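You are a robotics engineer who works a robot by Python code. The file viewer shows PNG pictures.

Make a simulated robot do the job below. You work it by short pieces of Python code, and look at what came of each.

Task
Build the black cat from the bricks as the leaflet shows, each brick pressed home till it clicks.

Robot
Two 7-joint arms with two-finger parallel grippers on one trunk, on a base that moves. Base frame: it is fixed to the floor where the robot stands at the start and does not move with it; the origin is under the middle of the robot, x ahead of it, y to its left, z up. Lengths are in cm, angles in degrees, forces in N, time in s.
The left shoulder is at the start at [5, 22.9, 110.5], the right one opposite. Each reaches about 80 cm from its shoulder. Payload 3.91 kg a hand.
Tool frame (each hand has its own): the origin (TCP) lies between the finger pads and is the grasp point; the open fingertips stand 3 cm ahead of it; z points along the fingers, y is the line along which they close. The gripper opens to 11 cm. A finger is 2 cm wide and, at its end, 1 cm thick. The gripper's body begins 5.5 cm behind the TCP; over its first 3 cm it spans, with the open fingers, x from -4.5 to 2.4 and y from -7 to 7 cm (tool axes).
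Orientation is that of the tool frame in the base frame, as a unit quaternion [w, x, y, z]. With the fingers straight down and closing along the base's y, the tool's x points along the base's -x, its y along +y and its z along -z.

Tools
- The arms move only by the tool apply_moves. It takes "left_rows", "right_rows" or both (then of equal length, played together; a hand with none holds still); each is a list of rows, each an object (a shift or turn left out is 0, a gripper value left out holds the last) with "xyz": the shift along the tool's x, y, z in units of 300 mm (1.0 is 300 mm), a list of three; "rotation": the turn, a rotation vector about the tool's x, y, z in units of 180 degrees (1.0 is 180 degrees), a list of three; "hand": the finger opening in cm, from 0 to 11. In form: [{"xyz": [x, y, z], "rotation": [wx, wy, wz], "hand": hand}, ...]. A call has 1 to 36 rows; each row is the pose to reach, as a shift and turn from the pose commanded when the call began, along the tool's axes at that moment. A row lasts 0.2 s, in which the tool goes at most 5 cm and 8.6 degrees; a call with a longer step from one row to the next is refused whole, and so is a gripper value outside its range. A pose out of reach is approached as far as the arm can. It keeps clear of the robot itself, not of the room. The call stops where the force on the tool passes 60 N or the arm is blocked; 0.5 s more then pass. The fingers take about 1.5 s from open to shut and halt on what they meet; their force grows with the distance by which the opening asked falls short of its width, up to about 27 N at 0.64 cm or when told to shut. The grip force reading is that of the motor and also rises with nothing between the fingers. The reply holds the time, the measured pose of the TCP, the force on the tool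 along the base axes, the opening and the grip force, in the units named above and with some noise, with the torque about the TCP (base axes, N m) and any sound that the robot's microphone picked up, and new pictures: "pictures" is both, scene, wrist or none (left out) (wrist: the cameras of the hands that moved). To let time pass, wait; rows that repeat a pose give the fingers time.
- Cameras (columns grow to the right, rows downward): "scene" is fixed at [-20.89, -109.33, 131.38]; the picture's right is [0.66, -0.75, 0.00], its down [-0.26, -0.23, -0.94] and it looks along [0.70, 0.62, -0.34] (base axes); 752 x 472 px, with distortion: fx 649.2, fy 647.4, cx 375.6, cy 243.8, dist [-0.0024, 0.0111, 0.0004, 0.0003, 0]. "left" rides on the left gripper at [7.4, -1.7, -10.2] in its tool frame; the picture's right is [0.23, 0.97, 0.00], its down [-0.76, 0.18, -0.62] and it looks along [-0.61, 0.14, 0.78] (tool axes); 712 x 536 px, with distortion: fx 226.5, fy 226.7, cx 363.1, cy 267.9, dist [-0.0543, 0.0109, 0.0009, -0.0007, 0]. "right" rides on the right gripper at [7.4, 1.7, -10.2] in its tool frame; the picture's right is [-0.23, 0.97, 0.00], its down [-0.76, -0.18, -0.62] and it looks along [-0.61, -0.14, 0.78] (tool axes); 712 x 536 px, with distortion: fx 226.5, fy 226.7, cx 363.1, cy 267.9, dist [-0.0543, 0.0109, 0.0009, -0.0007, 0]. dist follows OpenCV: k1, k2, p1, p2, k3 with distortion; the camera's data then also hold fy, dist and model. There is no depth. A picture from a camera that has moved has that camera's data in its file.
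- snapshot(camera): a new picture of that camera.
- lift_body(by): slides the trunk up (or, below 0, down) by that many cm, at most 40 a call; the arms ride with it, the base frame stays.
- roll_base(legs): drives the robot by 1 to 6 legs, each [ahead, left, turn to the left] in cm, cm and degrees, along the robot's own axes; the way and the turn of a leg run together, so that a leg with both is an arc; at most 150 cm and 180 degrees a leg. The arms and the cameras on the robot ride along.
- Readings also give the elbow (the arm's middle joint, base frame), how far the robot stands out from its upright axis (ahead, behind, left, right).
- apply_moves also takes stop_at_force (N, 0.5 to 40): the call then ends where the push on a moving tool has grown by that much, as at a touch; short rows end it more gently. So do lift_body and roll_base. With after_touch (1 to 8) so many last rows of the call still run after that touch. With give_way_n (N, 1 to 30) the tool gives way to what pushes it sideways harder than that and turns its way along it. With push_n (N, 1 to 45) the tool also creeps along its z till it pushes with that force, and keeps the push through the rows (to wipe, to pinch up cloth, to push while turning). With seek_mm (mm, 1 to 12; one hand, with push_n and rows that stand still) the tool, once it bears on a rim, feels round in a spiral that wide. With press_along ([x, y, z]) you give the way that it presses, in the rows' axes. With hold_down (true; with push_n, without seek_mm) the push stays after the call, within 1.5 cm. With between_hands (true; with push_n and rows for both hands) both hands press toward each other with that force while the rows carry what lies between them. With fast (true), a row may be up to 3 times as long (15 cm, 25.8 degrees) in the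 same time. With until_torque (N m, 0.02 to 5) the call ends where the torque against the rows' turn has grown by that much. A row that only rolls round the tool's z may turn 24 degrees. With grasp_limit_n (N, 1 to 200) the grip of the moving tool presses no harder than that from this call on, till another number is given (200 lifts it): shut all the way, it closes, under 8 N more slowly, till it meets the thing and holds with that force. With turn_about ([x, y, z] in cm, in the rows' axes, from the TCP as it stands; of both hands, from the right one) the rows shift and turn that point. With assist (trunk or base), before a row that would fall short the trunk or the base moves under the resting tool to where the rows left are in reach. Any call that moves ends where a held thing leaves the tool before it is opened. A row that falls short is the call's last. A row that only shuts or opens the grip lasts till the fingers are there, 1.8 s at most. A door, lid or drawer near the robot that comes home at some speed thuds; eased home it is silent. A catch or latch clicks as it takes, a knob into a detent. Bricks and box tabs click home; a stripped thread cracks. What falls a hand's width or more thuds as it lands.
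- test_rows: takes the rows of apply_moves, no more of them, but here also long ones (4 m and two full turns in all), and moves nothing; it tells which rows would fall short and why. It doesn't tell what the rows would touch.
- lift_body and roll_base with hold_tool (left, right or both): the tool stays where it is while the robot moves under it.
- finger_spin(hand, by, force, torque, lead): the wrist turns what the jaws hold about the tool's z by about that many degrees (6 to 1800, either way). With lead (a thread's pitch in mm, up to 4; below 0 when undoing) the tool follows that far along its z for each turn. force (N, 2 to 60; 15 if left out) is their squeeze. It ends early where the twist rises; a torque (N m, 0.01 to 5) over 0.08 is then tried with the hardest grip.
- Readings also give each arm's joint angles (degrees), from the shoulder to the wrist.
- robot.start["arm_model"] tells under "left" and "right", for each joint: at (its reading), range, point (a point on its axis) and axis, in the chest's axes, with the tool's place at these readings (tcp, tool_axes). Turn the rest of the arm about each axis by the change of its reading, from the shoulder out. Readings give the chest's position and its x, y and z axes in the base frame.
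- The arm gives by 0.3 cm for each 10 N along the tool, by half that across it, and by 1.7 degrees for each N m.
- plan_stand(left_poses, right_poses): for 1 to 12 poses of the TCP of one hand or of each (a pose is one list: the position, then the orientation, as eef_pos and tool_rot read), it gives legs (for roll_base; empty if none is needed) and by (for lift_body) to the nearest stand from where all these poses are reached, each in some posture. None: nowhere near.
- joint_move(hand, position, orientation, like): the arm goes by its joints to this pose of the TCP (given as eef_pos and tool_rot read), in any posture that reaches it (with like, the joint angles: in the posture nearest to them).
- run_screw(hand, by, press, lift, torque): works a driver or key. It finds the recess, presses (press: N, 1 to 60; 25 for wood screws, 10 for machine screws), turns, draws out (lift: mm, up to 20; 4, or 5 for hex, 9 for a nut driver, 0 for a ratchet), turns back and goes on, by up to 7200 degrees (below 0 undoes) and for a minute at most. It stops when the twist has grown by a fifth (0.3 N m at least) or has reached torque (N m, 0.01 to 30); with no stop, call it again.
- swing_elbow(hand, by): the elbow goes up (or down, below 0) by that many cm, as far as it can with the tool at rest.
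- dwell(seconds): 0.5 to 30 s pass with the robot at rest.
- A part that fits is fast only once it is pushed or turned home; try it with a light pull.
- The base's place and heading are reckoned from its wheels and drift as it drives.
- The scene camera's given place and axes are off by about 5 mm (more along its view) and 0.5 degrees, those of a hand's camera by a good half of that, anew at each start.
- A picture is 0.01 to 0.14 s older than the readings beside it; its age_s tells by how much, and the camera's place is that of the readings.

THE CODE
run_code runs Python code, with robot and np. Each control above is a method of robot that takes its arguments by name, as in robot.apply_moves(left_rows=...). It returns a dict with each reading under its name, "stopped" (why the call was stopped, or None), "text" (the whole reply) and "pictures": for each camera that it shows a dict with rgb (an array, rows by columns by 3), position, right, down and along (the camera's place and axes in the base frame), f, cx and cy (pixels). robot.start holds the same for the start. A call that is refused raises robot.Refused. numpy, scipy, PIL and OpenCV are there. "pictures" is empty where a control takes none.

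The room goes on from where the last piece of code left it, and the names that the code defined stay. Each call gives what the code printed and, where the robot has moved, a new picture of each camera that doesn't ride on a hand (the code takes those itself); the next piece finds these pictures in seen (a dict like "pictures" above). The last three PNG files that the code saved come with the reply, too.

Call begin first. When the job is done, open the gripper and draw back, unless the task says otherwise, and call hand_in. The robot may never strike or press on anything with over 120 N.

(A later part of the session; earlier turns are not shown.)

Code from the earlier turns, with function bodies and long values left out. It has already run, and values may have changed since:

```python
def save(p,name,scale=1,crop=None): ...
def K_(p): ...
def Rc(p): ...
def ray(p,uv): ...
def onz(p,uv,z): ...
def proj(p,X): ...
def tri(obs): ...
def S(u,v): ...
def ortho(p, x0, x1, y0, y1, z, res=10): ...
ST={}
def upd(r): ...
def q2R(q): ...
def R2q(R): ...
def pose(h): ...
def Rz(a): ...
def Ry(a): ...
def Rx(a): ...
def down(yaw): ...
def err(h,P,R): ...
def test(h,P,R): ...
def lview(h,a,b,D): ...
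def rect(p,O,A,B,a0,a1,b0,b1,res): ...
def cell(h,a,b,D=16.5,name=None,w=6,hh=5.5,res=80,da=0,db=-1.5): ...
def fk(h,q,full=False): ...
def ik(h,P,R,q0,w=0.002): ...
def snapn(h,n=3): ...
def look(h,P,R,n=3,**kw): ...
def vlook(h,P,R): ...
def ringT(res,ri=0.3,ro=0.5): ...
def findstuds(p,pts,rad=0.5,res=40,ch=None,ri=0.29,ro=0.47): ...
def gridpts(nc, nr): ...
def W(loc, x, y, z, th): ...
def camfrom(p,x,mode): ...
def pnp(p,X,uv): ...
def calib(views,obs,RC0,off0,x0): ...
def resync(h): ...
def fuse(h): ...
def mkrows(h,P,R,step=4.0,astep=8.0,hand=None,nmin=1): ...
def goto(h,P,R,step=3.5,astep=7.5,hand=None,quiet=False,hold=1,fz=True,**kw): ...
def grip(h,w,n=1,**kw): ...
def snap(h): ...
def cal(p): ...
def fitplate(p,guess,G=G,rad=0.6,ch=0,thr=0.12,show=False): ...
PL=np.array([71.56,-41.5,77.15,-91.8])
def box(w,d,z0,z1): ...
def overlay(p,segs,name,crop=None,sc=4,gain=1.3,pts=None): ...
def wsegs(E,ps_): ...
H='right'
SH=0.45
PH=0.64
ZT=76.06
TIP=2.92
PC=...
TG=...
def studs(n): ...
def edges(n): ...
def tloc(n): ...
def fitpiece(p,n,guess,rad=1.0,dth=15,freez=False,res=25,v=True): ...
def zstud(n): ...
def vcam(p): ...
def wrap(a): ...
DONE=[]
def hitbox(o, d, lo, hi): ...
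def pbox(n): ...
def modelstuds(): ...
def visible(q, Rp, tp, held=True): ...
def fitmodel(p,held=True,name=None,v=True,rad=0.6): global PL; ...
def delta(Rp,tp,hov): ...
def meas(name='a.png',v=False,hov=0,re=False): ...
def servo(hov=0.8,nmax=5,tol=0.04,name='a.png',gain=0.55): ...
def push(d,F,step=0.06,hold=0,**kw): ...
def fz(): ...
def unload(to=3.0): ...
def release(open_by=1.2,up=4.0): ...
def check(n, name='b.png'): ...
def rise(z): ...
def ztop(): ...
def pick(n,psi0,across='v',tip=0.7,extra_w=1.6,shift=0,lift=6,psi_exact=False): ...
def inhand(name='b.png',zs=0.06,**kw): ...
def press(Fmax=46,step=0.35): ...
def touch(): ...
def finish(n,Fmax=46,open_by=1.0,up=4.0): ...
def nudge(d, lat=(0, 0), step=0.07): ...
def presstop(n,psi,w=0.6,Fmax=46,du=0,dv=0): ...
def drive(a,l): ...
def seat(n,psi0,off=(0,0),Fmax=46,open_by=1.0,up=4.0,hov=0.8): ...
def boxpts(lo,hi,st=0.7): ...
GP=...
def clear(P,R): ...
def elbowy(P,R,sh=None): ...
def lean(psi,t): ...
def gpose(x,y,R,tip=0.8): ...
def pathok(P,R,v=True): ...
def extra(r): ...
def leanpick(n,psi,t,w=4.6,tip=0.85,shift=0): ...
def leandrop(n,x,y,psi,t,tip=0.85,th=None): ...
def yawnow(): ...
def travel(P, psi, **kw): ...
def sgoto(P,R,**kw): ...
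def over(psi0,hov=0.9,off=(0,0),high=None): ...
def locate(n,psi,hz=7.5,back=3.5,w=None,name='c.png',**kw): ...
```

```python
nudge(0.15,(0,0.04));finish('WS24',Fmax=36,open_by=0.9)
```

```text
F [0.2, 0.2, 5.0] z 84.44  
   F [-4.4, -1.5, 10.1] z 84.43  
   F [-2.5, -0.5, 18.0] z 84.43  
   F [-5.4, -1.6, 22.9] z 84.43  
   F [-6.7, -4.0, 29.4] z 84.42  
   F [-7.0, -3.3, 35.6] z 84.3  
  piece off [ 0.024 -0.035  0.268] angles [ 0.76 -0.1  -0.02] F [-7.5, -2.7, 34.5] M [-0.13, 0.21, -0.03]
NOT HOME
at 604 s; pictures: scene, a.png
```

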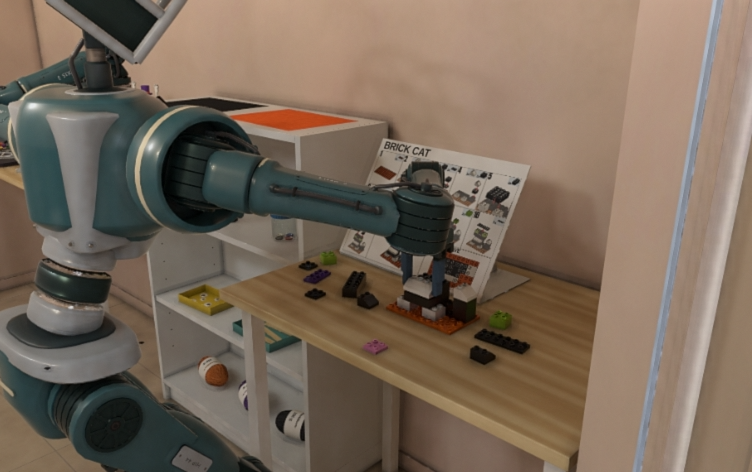

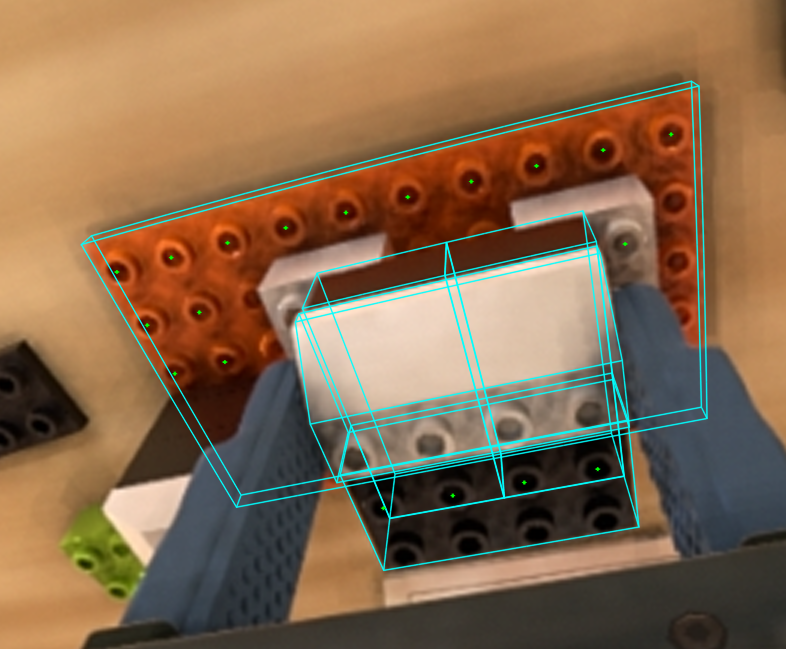

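```python
unload();nudge(-0.45);upd(robot.dwell(seconds=0.5));meas(v=True)
nudge(0,(-0.03,0.2));upd(robot.dwell(seconds=0.5));meas(v=True)
touch();
```

```text
unloaded [1.3, 0.3, 3.9]
   F [0.0, 0.2, 0.4] z 84.55  
plate [ 71.95 -41.14  77.2  -91.02] tilt [0.08 0.03] studs 15 / 15 res 0.19
  piece off [ 0.033 -0.034  0.518] angles [0.12 0.08 0.12] F [0.1, 0.5, 0.6] M [0.02, 0.0, -0.01]
   F [0.3, 0.7, -0.5] z 84.58  
plate [ 71.99 -41.16  77.23 -91.03] tilt [ 0.02 -0.  ] studs 15 / 15 res 0.17
  piece off [0.04  0.117 0.508] angles [0.08 0.15 0.13] F [0.5, 1.1, -0.2] M [-0.03, -0.01, -0.03]
right at [70.56, -39.53, 84.2] err [ 0.09  0.03 -0.75] [ 0.1 -0.   0.1] F [0.0, 0.8, -0.8] w 6.29 stopped stopped in row 10 (right hand): the force on the tool changed by as much as was asked; the commanded pose now lies on the row's line, as far along as the tool got 
  piece off [0.012 0.14  0.22 ] angles [0.13 0.09 0.1 ] F [-0.2, 0.7, -0.9] M [-0.01, -0.02, 0.0]
at 615 s; pictures: scene, a.png
```

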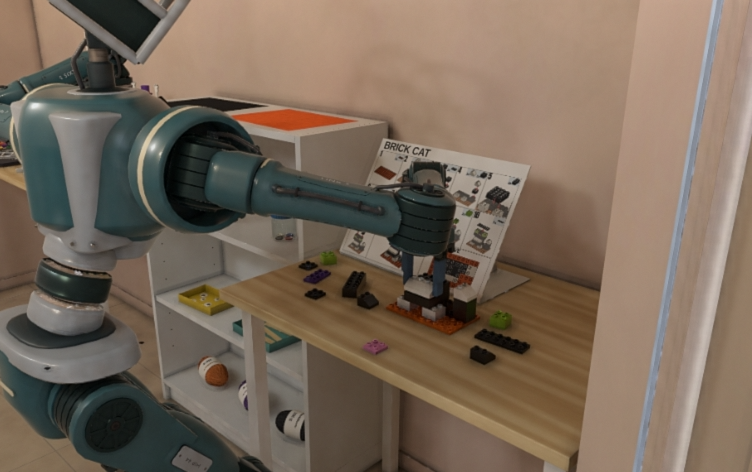

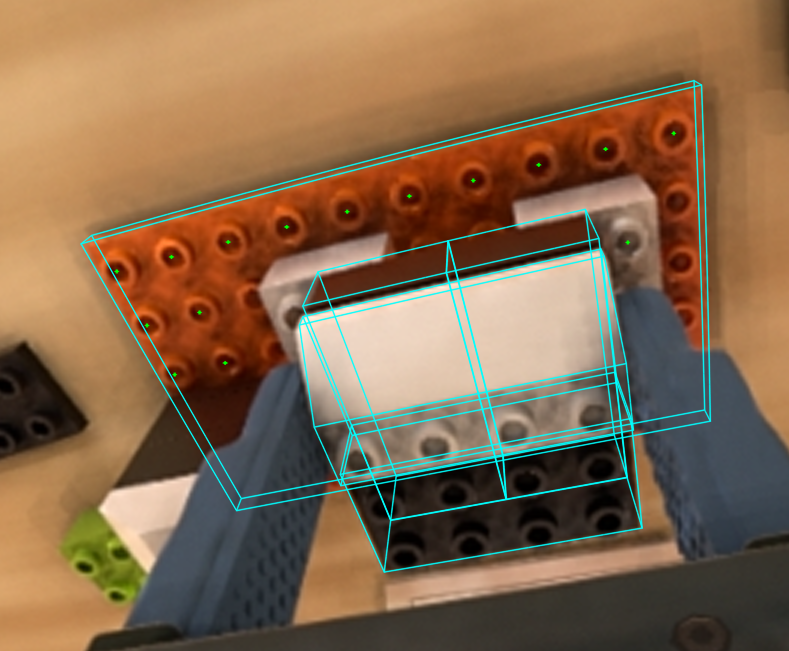

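```python
finish('WS24',Fmax=36,open_by=0.9)
```

```text
F [-1.1, -1.4, 8.6] z 84.18  
   F [-2.0, -1.3, 13.0] z 84.16  
   F [-3.0, -2.0, 18.5] z 84.23  
   F [-3.2, -1.4, 21.6] z 83.85  heard: click
  piece off [ 0.004  0.122 -0.14 ] angles [ 0.45 -0.03  0.11] F [-3.5, -1.2, 20.7] M [-0.05, 0.19, -0.01]
unloaded [-0.3, -0.9, 3.3]
grip 7.38 0.1 F [0.3, -0.6, 0.4] None 
plate [ 72.02 -41.11  77.2  -90.92] tilt [0.15 0.19] studs 27 / 27 res 0.19
WS24 off its place by [ 0.    0.02 -0.05] -0.3
at 627 s; pictures: scene, a.png, b.png
```

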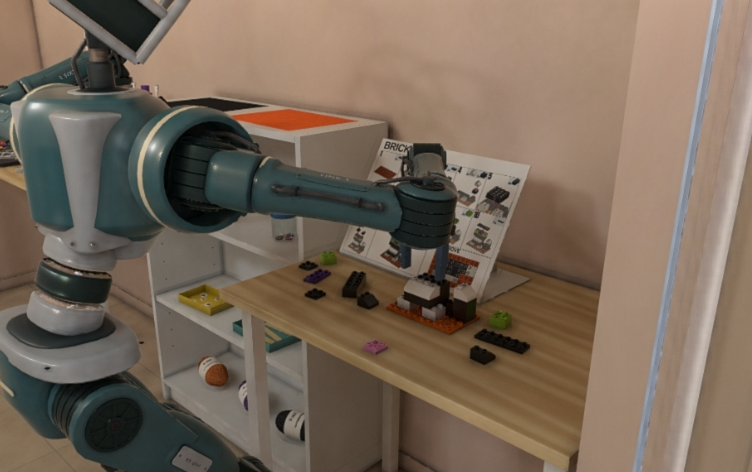

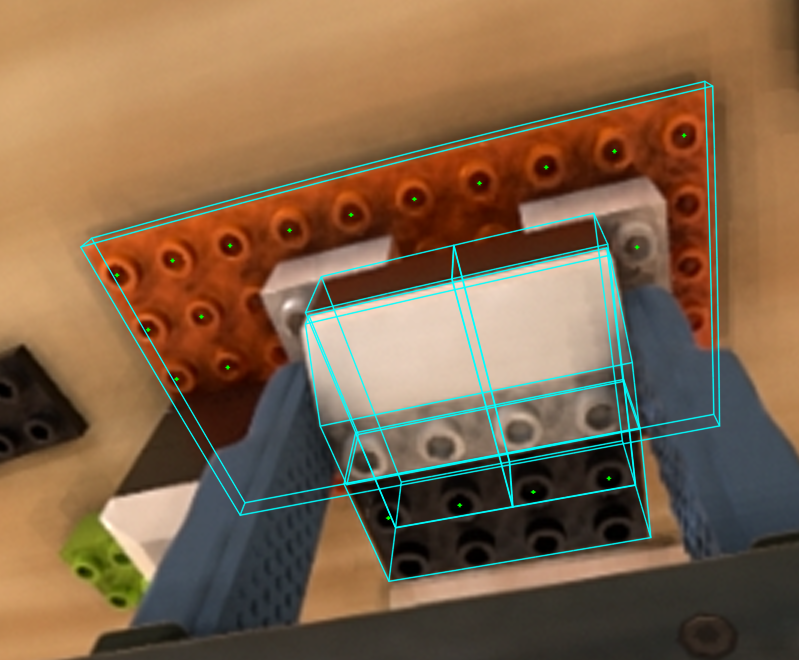

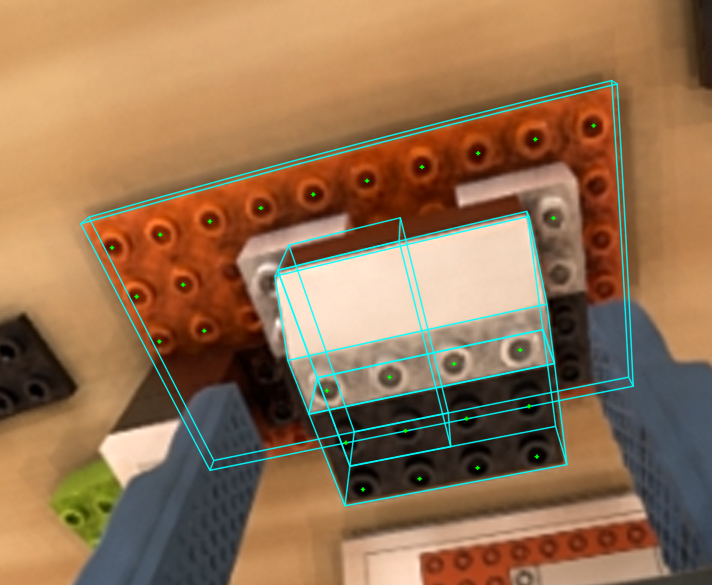

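```python
_grip=grip
def approach(n,psi0,off=(0,0),hov=0.8):
    r=over(psi0,off=off,hov=hov+0.1)
    if r['stopped']: print('touched early');meas();return None
    servo(hov);return touch()
p=locate('PUR',-77,w=7.8,name='d.png')
if pick('PUR',-77,across='u',extra_w=1.4,tip=0.15):
    inhand(name='c.png');approach('PUR',0)
    print('expected tcp z at home',ZT+TIP+0.15+PH*10)
```

```text
PUR fit [  69.07  -11.24   77.15 -166.06] studs 8 / 8 score [0.83 0.79 0.82 0.75 0.82 0.72 0.74 0.77] res 0.13
PUR fit [  69.07  -11.23   77.17 -166.07] studs 8 / 8 score [0.83 0.79 0.81 0.76 0.82 0.72 0.74 0.77] res 0.13
pick psi -76.1
right at [69.02, -11.31, 79.0] err [0.05 0.07 0.13] [-0.2 -0.  -0. ] F [-0.5, 0.3, -0.1] w 7.78 stopped None 
grip 6.29 26.6 F [-0.2, 0.1, 0.2] None 
PUR fit [  0.05  -0.05  -1.98 -89.85] studs 8 / 8 score [0.69 0.71 0.64 0.61 0.63 0.53 0.71 0.74] res 0.4
free [  0.05  -0.05  -1.97 -89.85] in hand [  0.04  -0.04  -1.95 -89.71] expected [  0.     0.    -1.98 -90.  ]
psi -1.2
plate [ 72.01 -41.12  77.17 -91.12] tilt [ 0.   -0.01] studs 14 / 14 res 0.12
  piece off [-0.026  0.103  0.956] angles [-0.03 -0.11  0.19] F [-0.1, -0.2, -0.3] M [0.02, 0.01, -0.05]
  piece off [0.047 0.016 0.854] angles [-0.03 -0.06  0.23] F [-0.2, 0.1, -0.1] M [0.01, 0.0, 0.02]
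  piece off [-0.023 -0.05   0.849] angles [-0.05 -0.08  0.24] F [-0.7, 0.9, 0.0] M [0.02, 0.02, 0.03]
  piece off [-0.022  0.056  0.826] angles [-0.02 -0.06 -0.32] F [0.3, 0.2, 0.3] M [0.02, -0.02, -0.04]
  piece off [-0.012  0.059  0.833] angles [-0.01 -0.04 -0.32] F [0.1, 0.6, 1.1] M [0.04, 0.01, 0.0]
right at [72.01, -39.58, 85.89] err [-0.07  0.11 -0.81] [ 0.3 -0.   0.3] F [-0.2, -0.1, 0.0] w 6.29 stopped stopped in row 13 (right hand): the force on the tool changed by as much as was asked; the commanded pose now lies on the row's line, as far along as the tool got 
  piece off [0.018 0.054 0.307] angles [ 0.01 -0.14  0.48] F [-0.2, -0.5, -0.3] M [0.0, -0.06, -0.01]
expected tcp z at home 85.53000000000002
at 650 s; pictures: scene, d.png, c.png, a.png
```

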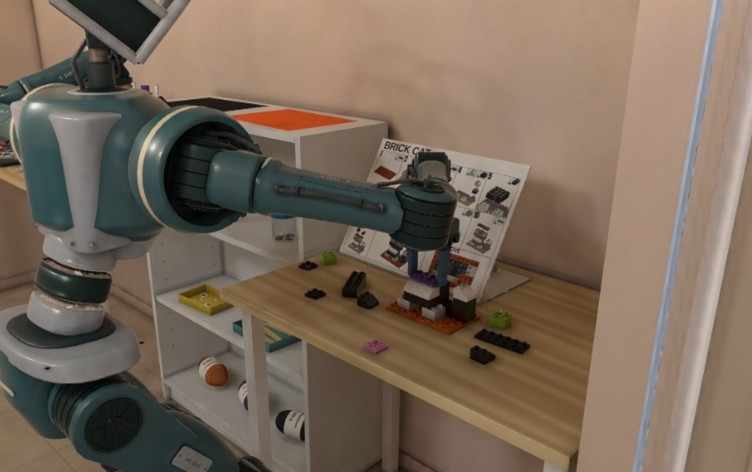

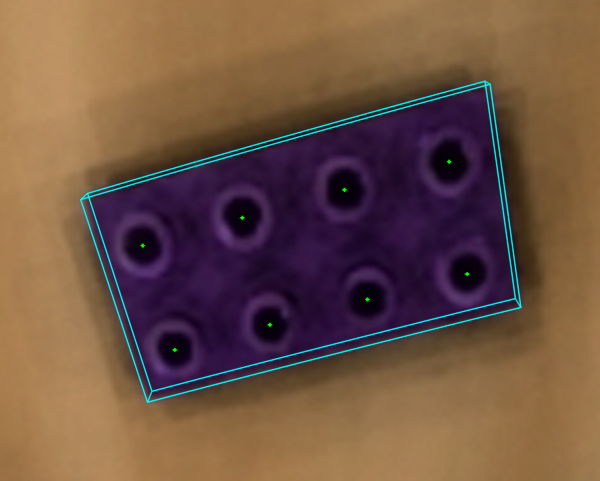

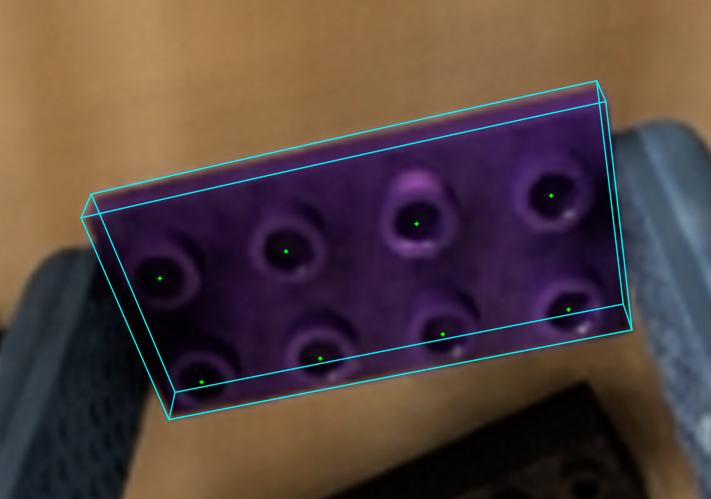

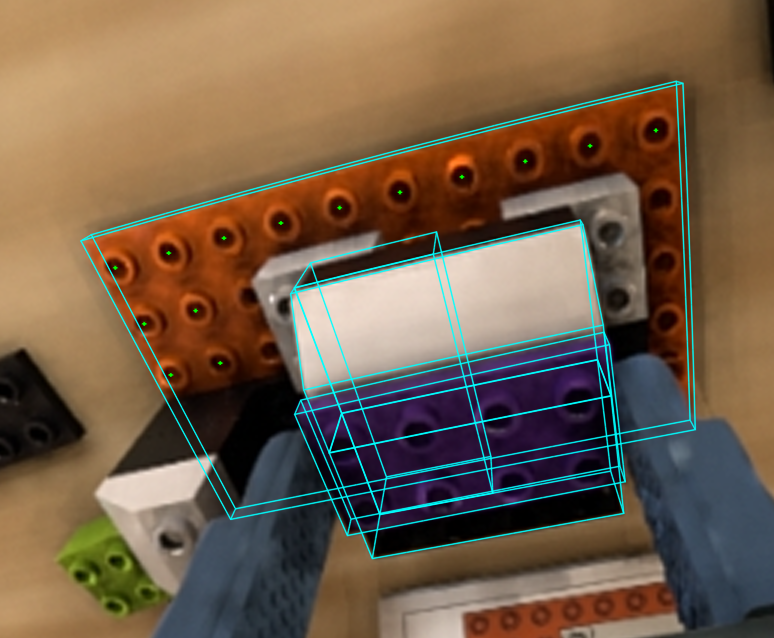

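```python
finish('PUR',Fmax=32,open_by=0.9)
```

```text
F [-0.7, 0.4, 7.4] z 85.87  
   F [-2.7, -1.1, 12.9] z 85.85  
   F [-4.5, -1.4, 18.7] z 85.65  
   F [-4.6, -0.9, 19.3] z 85.48  heard: click
  piece off [ 0.024  0.066 -0.038] angles [ 0.22 -0.12  0.39] F [-4.0, -2.8, 19.6] M [-0.08, 0.15, 0.01]
unloaded [-0.9, -0.5, 3.8]
grip 7.38 0.1 F [0.4, -1.0, 0.0] None 
plate [ 72.05 -41.08  77.26 -91.76] tilt [0.11 0.33] studs 22 / 22 res 0.19
PUR off its place by [-0.01 -0.02  0.06] 0.1
at 663 s; pictures: scene, a.png, b.png
```

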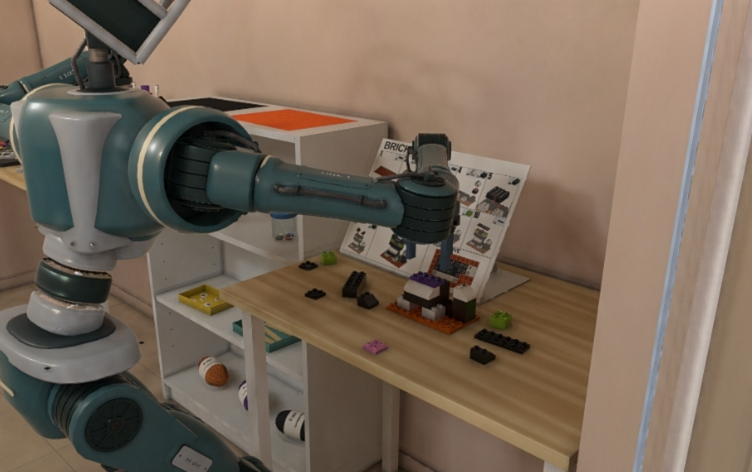

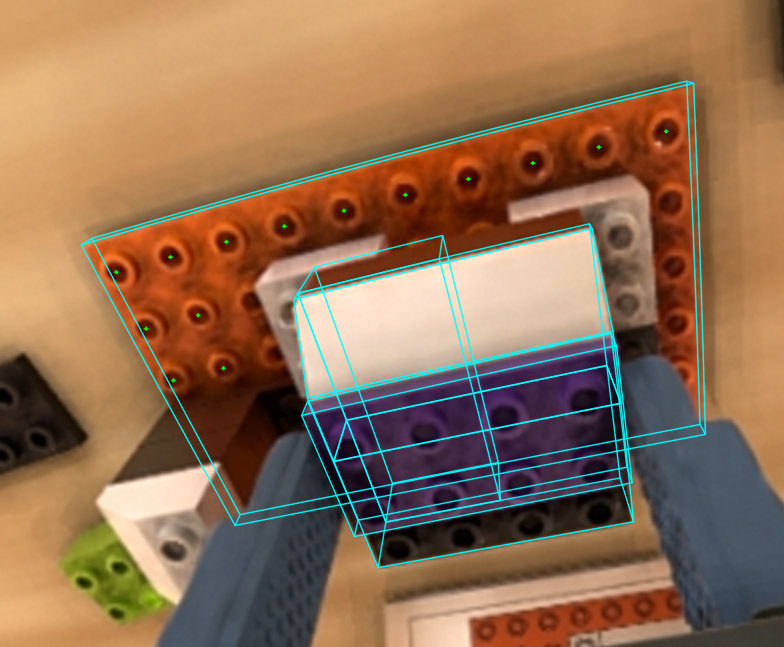

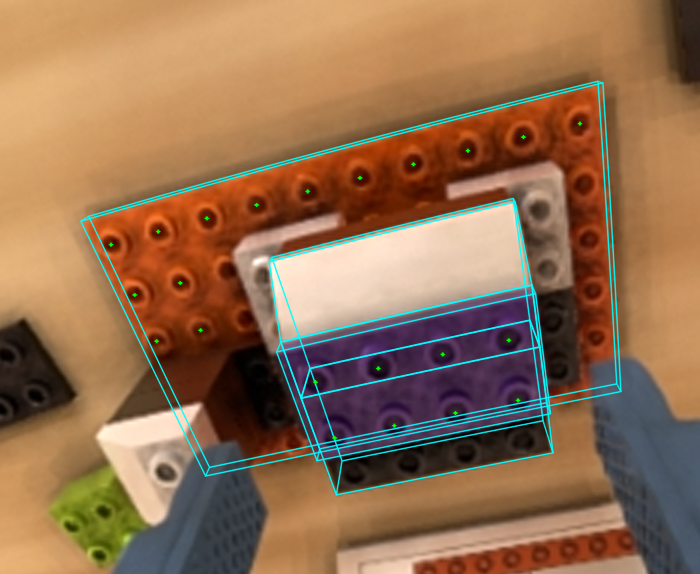

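```python
def exp_home(n,tip): print('expected tcp z at home',round(ZT+TIP+tip+PH*(1+TG[n][2]),2),'now',ST[H+'_eef_pos'][2])
p=locate('K26b',-150,w=4.8,name='d.png')
if pick('K26b',-150,tip=0.5):
    inhand(name='c.png');approach('K26b',-91);exp_home('K26b',0.5)
```

```text
K26b fit [  70.39  -21.44   78.43 -148.39] studs 12 / 12 score [0.46 0.38 0.36 0.62 0.53 0.36 0.53 0.47 0.52 0.7  0.33 0.38] res 0.37
K26b fit [  70.39  -21.44   78.41 -148.38] studs 12 / 12 score [0.46 0.38 0.35 0.62 0.53 0.36 0.53 0.46 0.51 0.7  0.33 0.38] res 0.36
pick psi -148.4
right at [70.42, -21.38, 79.41] err [-0.03 -0.06  0.07] [-0.3  0.2  0. ] F [0.0, 0.0, 0.2] w 4.78 stopped None 
grip 3.08 27.2 F [-0.2, -0.5, -0.5] None 
K26b fit [-0.01 -0.02 -1.05  0.23] studs 12 / 12 score [0.72 0.7  0.44 0.55 0.85 1.27 0.85 0.53 0.64 0.6  0.84 1.1 ] res 0.31
free [-0.04 -0.02 -0.98  0.2 ] in hand [-0.04 -0.02 -0.99  0.25] expected [ 0.    0.   -1.05  0.  ]
psi -92.0
plate [ 72.07 -41.09  77.15 -91.78] tilt [-0.05 -0.  ] studs 9 / 9 res 0.17
  piece off [-0.07   0.081  1.012] angles [0.05 0.01 0.22] F [0.5, -0.7, -1.0] M [-0.02, -0.02, 0.01]
  piece off [0.009 0.019 0.894] angles [ 0.01 -0.01  0.21] F [-0.4, 0.8, 0.4] M [0.03, -0.03, 0.03]
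right at [72.09, -39.43, 86.84] err [-0.   -0.12 -0.7 ] [-0.   0.  -0.3] F [0.1, 0.4, 0.5] w 3.08 stopped stopped in row 12 (right hand): the force on the tool changed by as much as was asked; the commanded pose now lies on the row's line, as far along as the tool got 
  piece off [-0.011 -0.023  0.404] angles [-0.   -0.04 -0.01] F [-1.1, -0.4, -0.6] M [-0.01, -0.03, 0.01]
expected tcp z at home 86.52 now 86.84
at 682 s; pictures: scene, d.png, c.png, a.png
```

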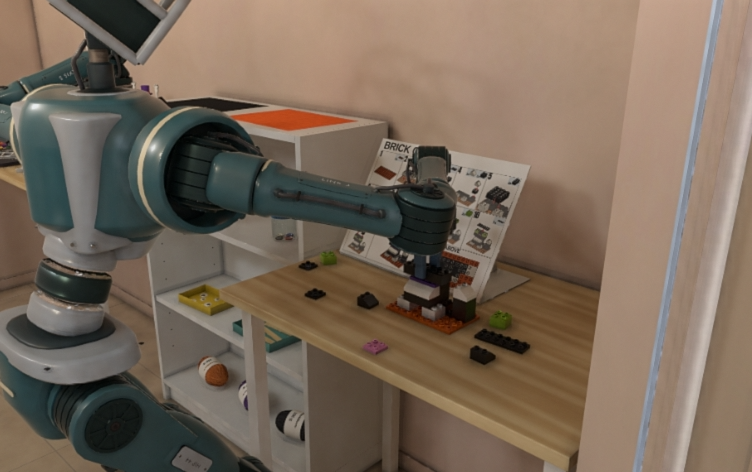

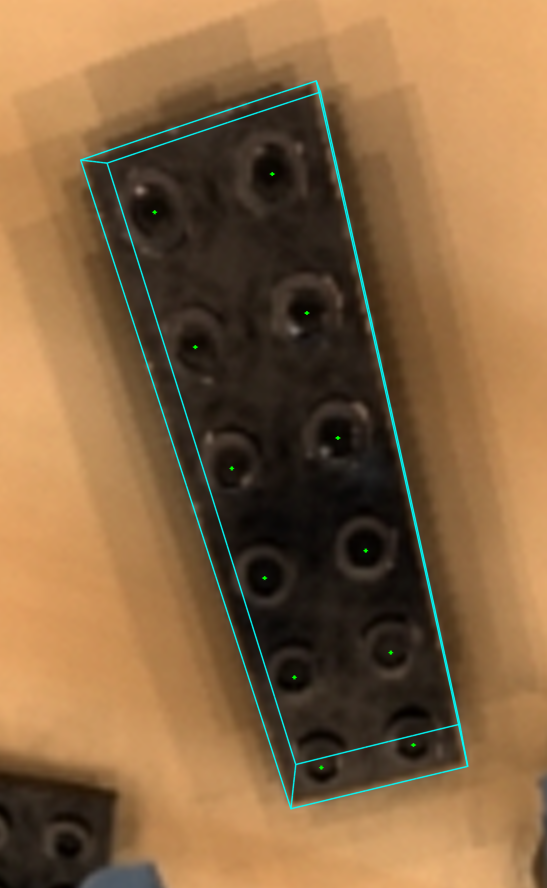

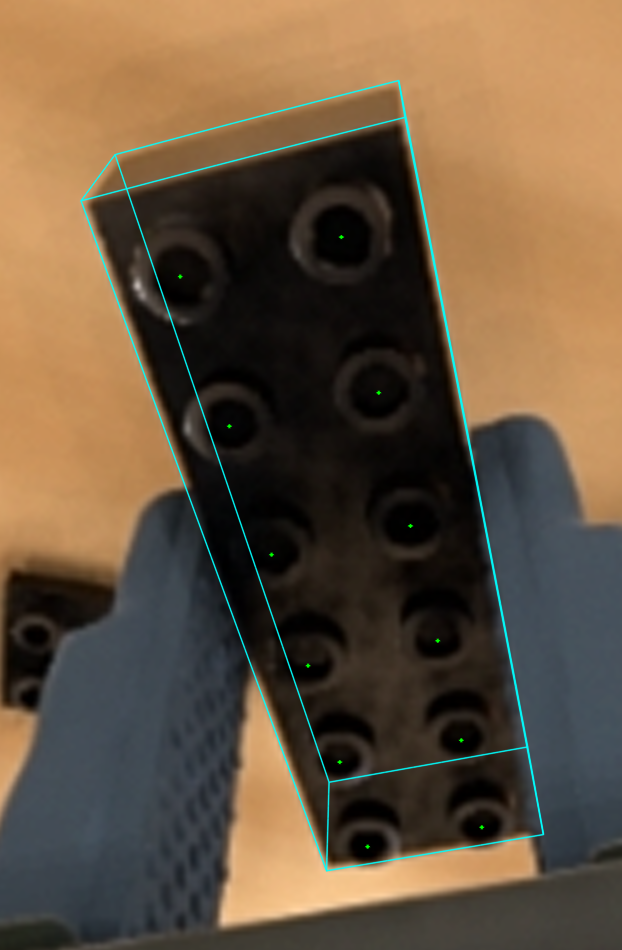

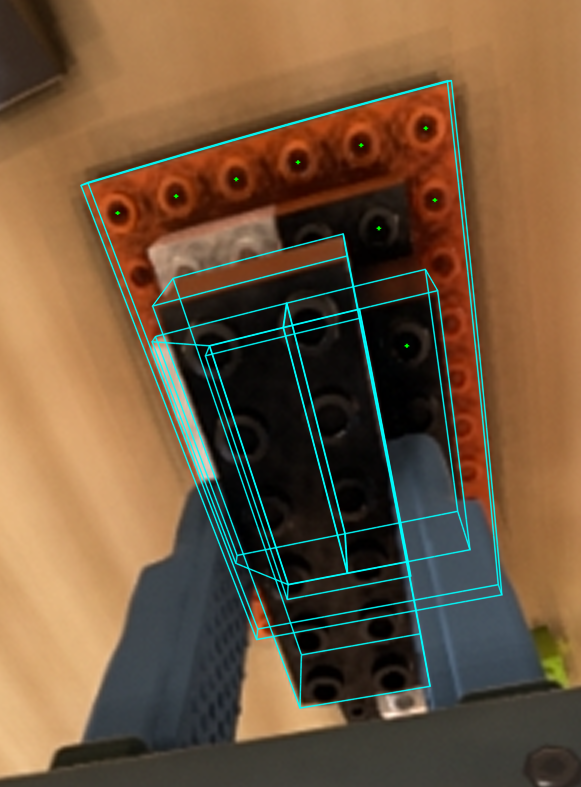

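```python
finish('K26b',Fmax=32,open_by=1.0)
```

```text
F [-1.2, -1.1, 6.4] z 86.84  
   F [-3.6, -0.5, 13.0] z 86.81  
   F [-2.5, -2.0, 18.7] z 86.79  
   F [-4.1, -1.9, 25.2] z 86.9  
   F [-5.1, -3.1, 26.8] z 86.59  heard: click
  piece off [-0.011 -0.016  0.05 ] angles [ 0.2   0.04 -0.13] F [-4.9, -3.2, 25.5] M [-0.02, 0.24, 0.04]
unloaded [-0.2, -1.2, 4.2]
grip 4.31 0.0 F [-0.2, 0.5, -0.3] None 
plate [ 72.11 -40.97  77.27 -91.53] tilt [0.05 0.07] studs 25 / 25 res 0.18
K26b off its place by [-0.01  0.    0.02] 0.1
at 696 s; pictures: scene, a.png, b.png
```

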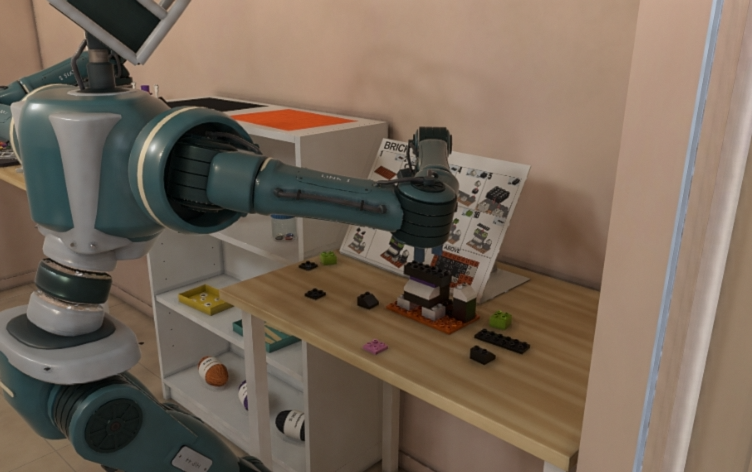

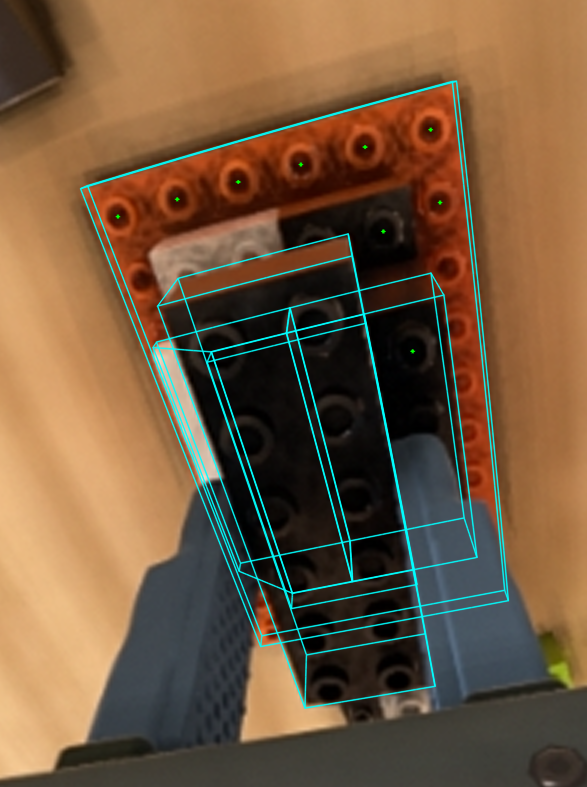

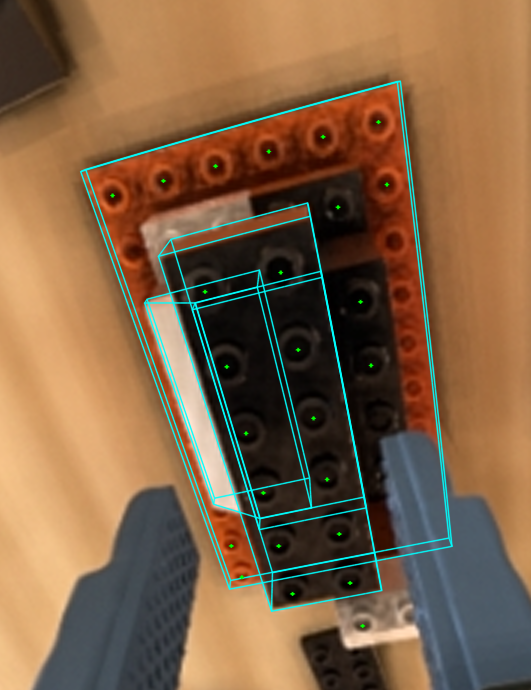

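```python
def buildclear(P,R):
    X=(GP@R.T+P-PL[:3])@Rz(PL[3]);d=99
    for n in DONE:
        lo,hi=pbox(n);hi=hi+[0,0,SH];d=min(d,np.linalg.norm(np.maximum(0,np.maximum(lo-X,X-hi)),axis=1).min())
    return round(float(d),1)
def pickclear(n,psi,tip=0.5,back=3.5):
    x,y,th=PC[n]['at'];R=down(psi);P=np.array([x,y,ZT+TIP+tip])
    print(n,psi,'build',buildclear(P,R),buildclear(P+[0,0,3],R),buildclear(P+[0,0,7]-R[:,0]*back,R),{k:float(v) for k,v in clear(P,R).items()},elbowy(P,R))
for n,ps_ in(('PINK',-90),('P22a',-86),('P22b',-86),('P22b',4),('G1',-35),('G1',-125),('G2',-263),('G2',-83),('P26',-86),('P26',-266),('KS1',-87),('KS1',-267),('KS2',-2),('KS2',-182)): pickclear(n,ps_)
p=locate('PINK',-90,w=4.8,name='d.png')
if pick('PINK',-90,extra_w=1.4,tip=0.17):
    inhand(name='c.png');approach('PINK',-91);exp_home('PINK',0.17)
```

```text
PINK -90 build 9.4 10.4 11.1 {'leaflet': 22.8, 'back': 43.3, 'right': 34.2, 'low': 2.9} (np.float64(29.4), np.float64(-63.0))
P22a -86 build 12.3 12.6 10.9 {'leaflet': 15.7, 'back': 34.9, 'right': 58.0, 'low': 2.9} (np.float64(37.8), np.float64(-47.4))
P22b -86 build 24.2 24.3 21.7 {'leaflet': 7.2, 'back': 25.5, 'right': 70.7, 'low': 2.9} (np.float64(51.6), np.float64(-32.8))
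P22b 4 build 22.9 23.0 24.0 {'leaflet': 9.7, 'back': 26.7, 'right': 69.6, 'low': 2.9} (np.float64(51.6), np.float64(-32.8))
G1 -35 build 21.1 21.3 20.9 {'leaflet': 2.9, 'back': 18.7, 'right': 67.5, 'low': 2.9} (np.float64(56.2), np.float64(-29.9))
G1 -125 build 21.8 22.0 19.7 {'leaflet': 2.1, 'back': 16.8, 'right': 67.8, 'low': 2.9} (np.float64(56.2), np.float64(-29.9))
G2 -263 build 1.3 3.2 2.3 {'leaflet': 4.3, 'back': 20.4, 'right': 17.6, 'low': 2.9} (np.float64(53.4), np.float64(-56.9))
G2 -83 build 2.2 3.2 7.1 {'leaflet': 5.0, 'back': 20.2, 'right': 22.6, 'low': 2.9} (np.float64(53.4), np.float64(-56.9))
P26 -86 build 3.8 6.0 10.4 {'leaflet': 11.6, 'back': 26.9, 'right': 19.0, 'low': 2.9} (np.float64(49.5), np.float64(-60.7))
P26 -266 build 3.7 5.5 3.9 {'leaflet': 11.0, 'back': 27.0, 'right': 13.8, 'low': 2.9} (np.float64(49.5), np.float64(-60.7))
KS1 -87 build 1.0 2.6 0.7 {'leaflet': 11.3, 'back': 30.9, 'right': 47.2, 'low': 2.9} (np.float64(39.1), np.float64(-54.2))
KS1 -267 build 2.7 3.6 7.6 {'leaflet': 11.3, 'back': 31.0, 'right': 42.0, 'low': 2.9} (np.float64(39.1), np.float64(-54.2))
KS2 -2 build 5.4 6.8 6.4 {'leaflet': 16.7, 'back': 34.9, 'right': 17.1, 'low': 2.9} (np.float64(44.6), np.float64(-62.7))
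KS2 -182 build 6.7 7.8 11.7 {'leaflet': 16.9, 'back': 29.8, 'right': 17.2, 'low': 2.9} (np.float64(44.6), np.float64(-62.7))
PINK fit [ 54.06 -42.45  77.15 -92.02] studs 4 / 4 score [0.66 0.61 0.63 0.6 ] res 0.04
PINK fit [ 54.06 -42.46  77.12 -92.02] studs 4 / 4 score [0.66 0.61 0.63 0.6 ] res 0.04
pick psi -92.0
right at [54.05, -42.54, 79.23] err [ 0.01  0.09 -0.08] [ 0.1 -0.2  0.2] F [-0.5, 0.0, 0.1] w 4.61 stopped None 
grip 3.13 27.1 F [0.0, -0.4, -0.5] None 
PINK fit [-0.05 -0.03 -2.    0.3 ] studs 4 / 4 score [0.42 0.58 0.46 0.5 ] res 0.47
free [-0.1  -0.01 -1.89  0.07] in hand [-0.07 -0.02 -1.96  0.3 ] expected [ 0.  0. -2.  0.]
psi -91.8
plate [ 72.1  -41.06  77.18 -91.59] tilt [ 0.04 -0.06] studs 16 / 16 res 0.22
  piece off [-0.089  0.027  0.951] angles [-0.26  0.2   0.2 ] F [-1.2, -0.3, 0.7] M [0.02, -0.03, 0.0]
  piece off [-0.09   0.018  0.855] angles [ 0.07 -0.14  0.13] F [0.6, 0.1, 0.0] M [0.01, 0.04, -0.01]
  piece off [-0.022  0.014  0.86 ] angles [ 0.05 -0.16 -0.41] F [0.8, -0.6, -0.3] M [-0.03, 0.03, 0.0]
  piece off [-0.033  0.011  0.755] angles [ 0.06 -0.16  0.13] F [0.1, 0.0, 0.9] M [-0.01, -0.01, 0.03]
right at [72.07, -39.49, 88.4] err [ 0.07 -0.05 -0.67] [ 0.2  0.1 -0.1] F [-0.6, 0.0, 0.7] w 3.13 stopped stopped in row 12 (right hand): the force on the tool changed by as much as was asked; the commanded pose now lies on the row's line, as far along as the tool got 
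  piece off [ 0.016 -0.018  0.291] angles [ 0.05 -0.17  0.22] F [0.3, -0.2, 0.5] M [0.02, -0.02, -0.01]
expected tcp z at home 88.11 now 88.4
at 716 s; pictures: scene, d.png, c.png, a.png
```

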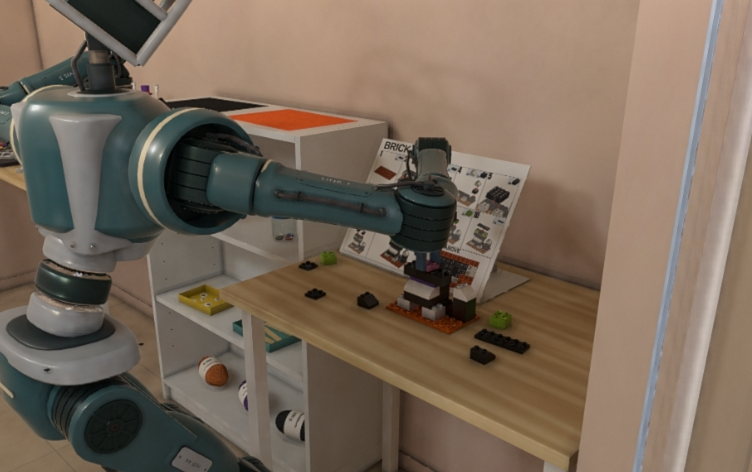

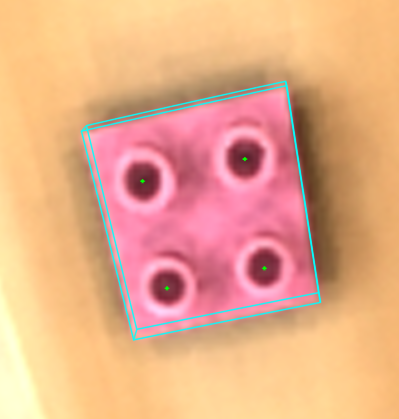

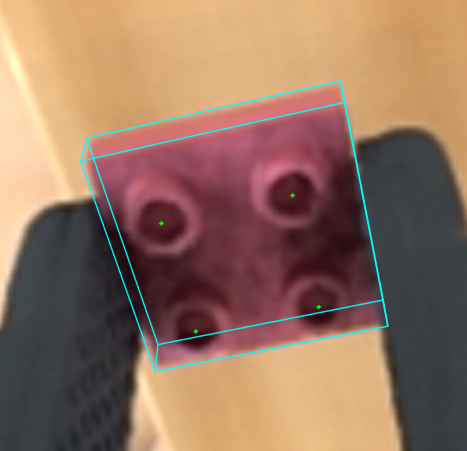

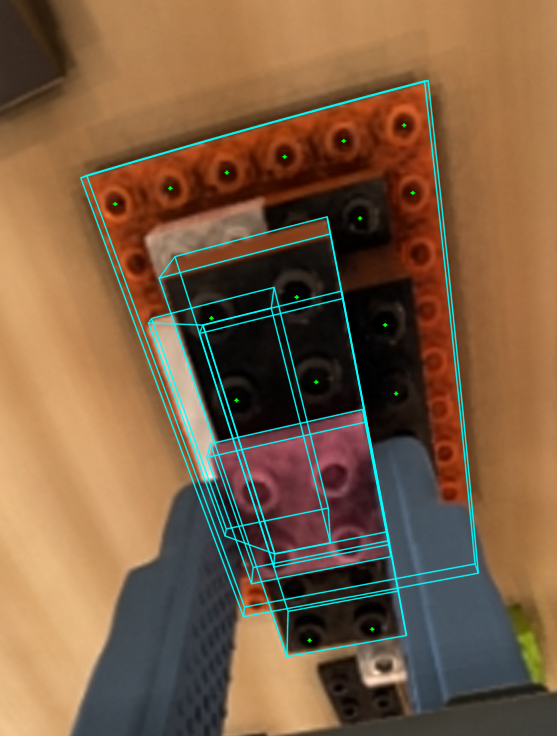

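```python
if finish('PINK',Fmax=26):
    p=locate('P22a',-86,w=4.8,name='d.png')
    if pick('P22a',-86,extra_w=1.4,tip=0.17):
        inhand(name='c.png');approach('P22a',-91);exp_home('P22a',0.17)
```

```text
F [0.0, -2.1, 6.0] z 88.39  
   F [-0.6, -0.5, 8.1] z 88.32  
   F [-2.0, -0.7, 14.1] z 88.07  heard: click
  piece off [ 0.025 -0.02  -0.046] angles [ 0.29 -0.16  0.19] F [-2.2, -1.5, 13.8] M [-0.06, 0.14, -0.02]
unloaded [-0.2, -1.3, 3.1]
grip 4.27 0.0 F [0.4, 1.3, -0.2] None 
plate [ 72.17 -40.93  77.22 -91.54] tilt [0.04 0.09] studs 24 / 24 res 0.23
PINK off its place by [ 0.02 -0.01 -0.07] 0.2
P22a fit [ 62.26 -18.04  77.15 -83.84] studs 4 / 4 score [0.51 0.57 0.55 0.79] res 0.23
P22a fit [ 62.24 -18.09  76.85 -83.95] studs 4 / 4 score [0.51 0.57 0.55 0.79] res 0.03
pick psi -83.8
right at [62.25, -18.0, 79.2] err [ 0.01 -0.04 -0.05] [-0.4  0.1 -0. ] F [0.4, -0.5, 0.7] w 4.55 stopped None 
grip 3.09 27.3 F [-0.8, 0.5, -0.1] None 
P22a fit [-0.02  0.   -2.    1.3 ] studs 4 / 4 score [0.5  0.72 0.41 0.6 ] res 0.91
free [-0.13  0.03 -1.78  1.08] in hand [-0.03 -0.   -1.95  0.31] expected [ 0.  0. -2.  0.]
psi -91.9
plate [ 72.11 -40.96  77.14 -91.56] tilt [0.14 0.09] studs 17 / 17 res 0.24
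  piece off [-0.093  0.131  0.959] angles [-0.03 -0.09  0.05] F [-0.5, 0.6, 0.0] M [0.0, 0.01, 0.01]
  piece off [-0.008  0.04   0.944] angles [ 0.04 -0.07 -0.03] F [0.3, 0.0, 0.0] M [0.02, -0.06, -0.02]
right at [72.16, -39.41, 89.18] err [-0.04  0.02 -0.79] [ 0.   0.1 -0.1] F [0.1, -0.5, 0.8] w 3.09 stopped stopped in row 12 (right hand): the force on the tool changed by as much as was asked; the commanded pose now lies on the row's line, as far along as the tool got 
  piece off [-0.012  0.052  0.429] angles [ 0.07 -0.03 -0.04] F [-0.1, -0.6, -0.2] M [0.02, -0.02, 0.0]
expected tcp z at home 88.75 now 89.18
at 744 s; pictures: scene, d.png, c.png, a.png
```

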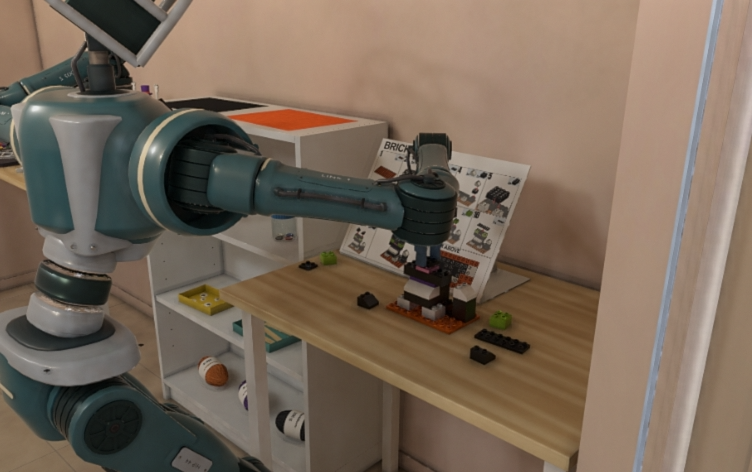

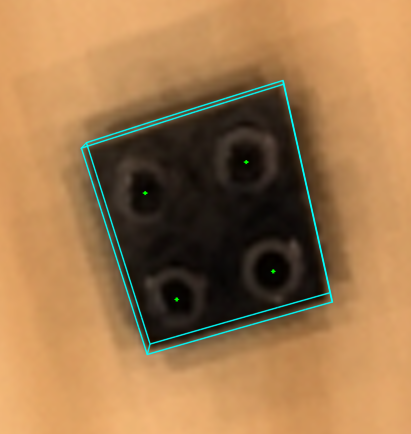

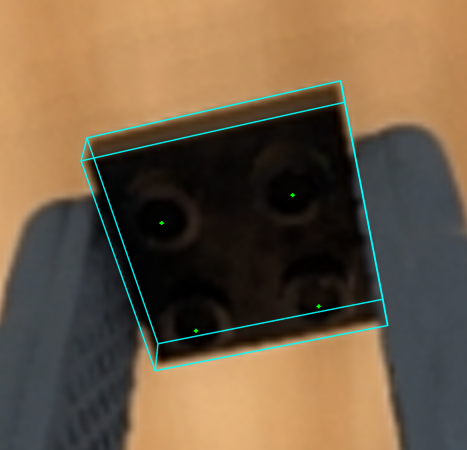

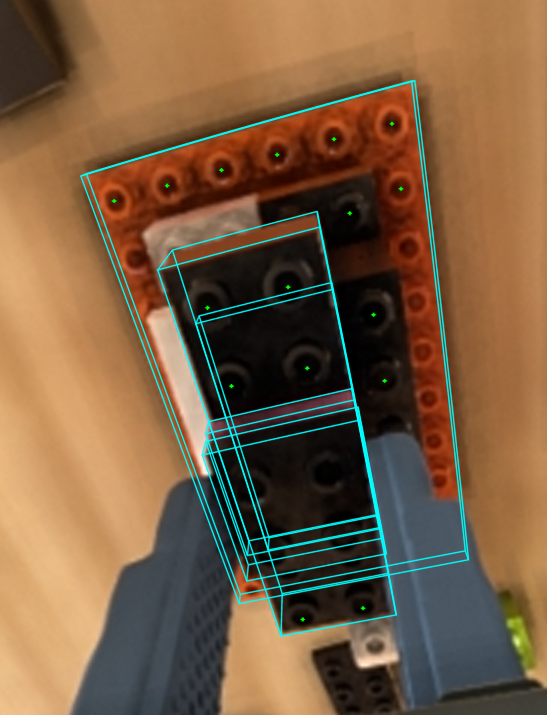

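```python
def retouch(lat,up=0.25):
    nudge(-up,lat);upd(robot.dwell(seconds=0.5));meas(name=None);return touch()
retouch((0.02,-0.08));exp_home('P22a',0.17)
```

```text
F [0.6, 0.9, -0.6] z 89.4  
  piece off [ 0.061 -0.015  0.667] angles [-0.01 -0.13 -0.03] F [-0.5, 0.4, 0.5] M [0.01, 0.02, 0.03]
right at [72.19, -39.32, 89.03] err [-0.11 -0.11 -0.8 ] [0.1 0.1 0. ] F [-0.9, -0.4, 0.8] w 3.09 stopped stopped in row 10 (right hand): the force on the tool changed by as much as was asked; the commanded pose now lies on the row's line, as far along as the tool got 
  piece off [-0.003 -0.01   0.37 ] angles [ 0.03 -0.05 -0.05] F [-0.4, 0.3, 0.7] M [0.03, -0.01, 0.03]
expected tcp z at home 88.75 now 89.03
at 749 s; pictures: scene, a.png
```

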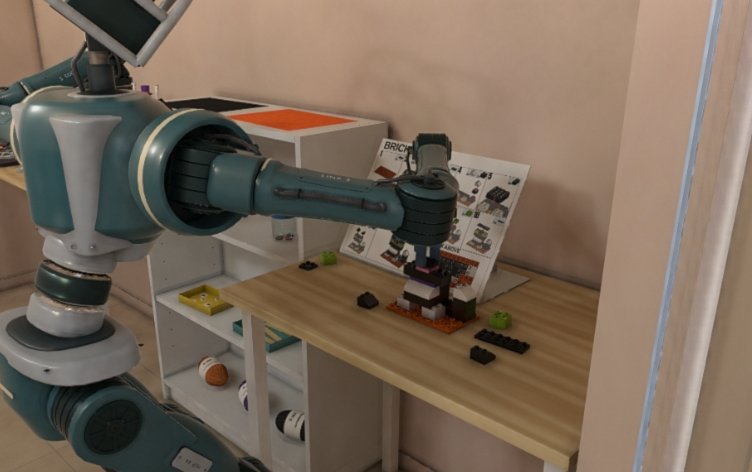

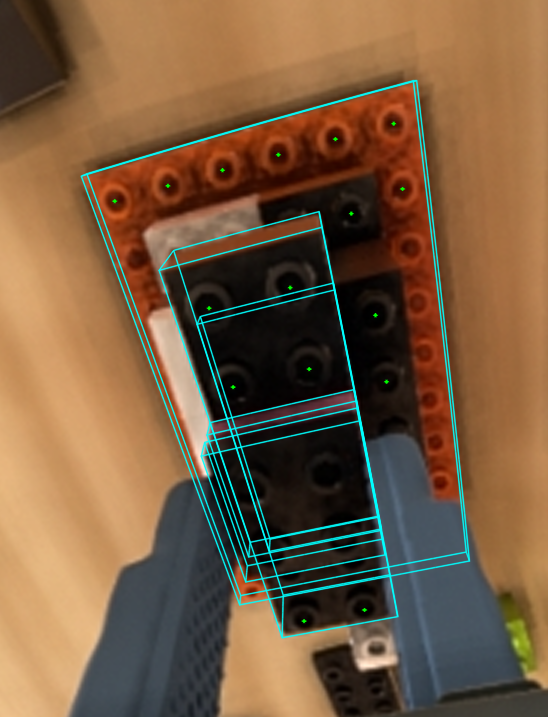

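```python
if finish('P22a',Fmax=26):
    p=locate('P22b',0,w=4.8,name='d.png')
    if pick('P22b',0,extra_w=1.4,tip=0.17):
        inhand(name='c.png');approach('P22b',-91);exp_home('P22b',0.17)
```

```text
F [-1.5, -1.6, 8.0] z 89.0  
   F [-1.4, -0.3, 10.7] z 89.06  
   F [-1.1, -1.5, 12.7] z 88.89  heard: click
  piece off [-0.003 -0.005  0.05 ] angles [ 0.29  0.06 -0.06] F [-0.1, -1.4, 13.7] M [0.03, 0.03, 0.0]
unloaded [-0.3, -1.4, 2.2]
grip 4.31 0.0 F [-0.1, -0.8, -0.5] None 
plate [ 72.15 -40.95  77.29 -91.56] tilt [0.09 0.  ] studs 24 / 24 res 0.2
P22a off its place by [-0.1   0.02  0.23] -0.0
P22b fit [ 72.09  -5.05  77.15 -85.26] studs 4 / 4 score [0.49 0.44 0.41 0.36] res 0.32
P22b fit [ 72.14  -5.06  76.83 -85.21] studs 4 / 4 score [0.49 0.44 0.41 0.35] res 0.27
pick psi 4.7
right at [72.22, -5.01, 79.18] err [-0.13 -0.04 -0.03] [-0.1 -0.1  0.2] F [0.8, -0.5, 0.0] w 4.6 stopped None 
grip 3.07 26.4 F [0.1, 0.5, -0.4] None 
P22b fit [  0.1    0.68  -2.   -90.  ] studs 1 / 4 score [0.   0.02 0.   0.42] res 0.0
free [  0.1    0.71  -2.   -90.  ] in hand [ -0.08   0.03  -2.01 -89.69] expected [  0.   0.  -2. -90.]
psi -91.9
plate [ 72.21 -40.96  77.21 -91.66] tilt [0.04 0.08] studs 10 / 15 res 0.13
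  piece off [0.038 0.016 0.97 ] angles [ 0.13 -0.02  0.25] F [0.2, 0.1, 0.6] M [0.03, 0.02, 0.0]
  piece off [-0.1    0.024  0.874] angles [ 0.01  0.06 -0.42] F [0.3, 0.3, 0.0] M [-0.01, -0.03, 0.01]
  piece off [0.042 0.004 0.881] angles [0.17 0.02 0.22] F [-0.8, 0.6, -0.2] M [0.02, 0.01, 0.04]
  piece off [0.03  0.023 0.897] angles [ 0.09 -0.04  0.29] F [-0.6, -0.3, 0.8] M [0.01, 0.0, 0.02]
right at [72.03, -39.43, 89.77] err [ 0.11 -0.01 -0.71] [ 0.3  0.1 -0.2] F [0.7, 0.2, -0.3] w 3.07 stopped stopped in row 12 (right hand): the force on the tool changed by as much as was asked; the commanded pose now lies on the row's line, as far along as the tool got 
  piece off [0.003 0.033 0.256] angles [-0.14 -0.3   0.18] F [1.1, -0.5, 0.3] M [0.04, 0.01, -0.06]
expected tcp z at home 89.39 now 89.77
at 780 s; pictures: scene, d.png, c.png, a.png
```

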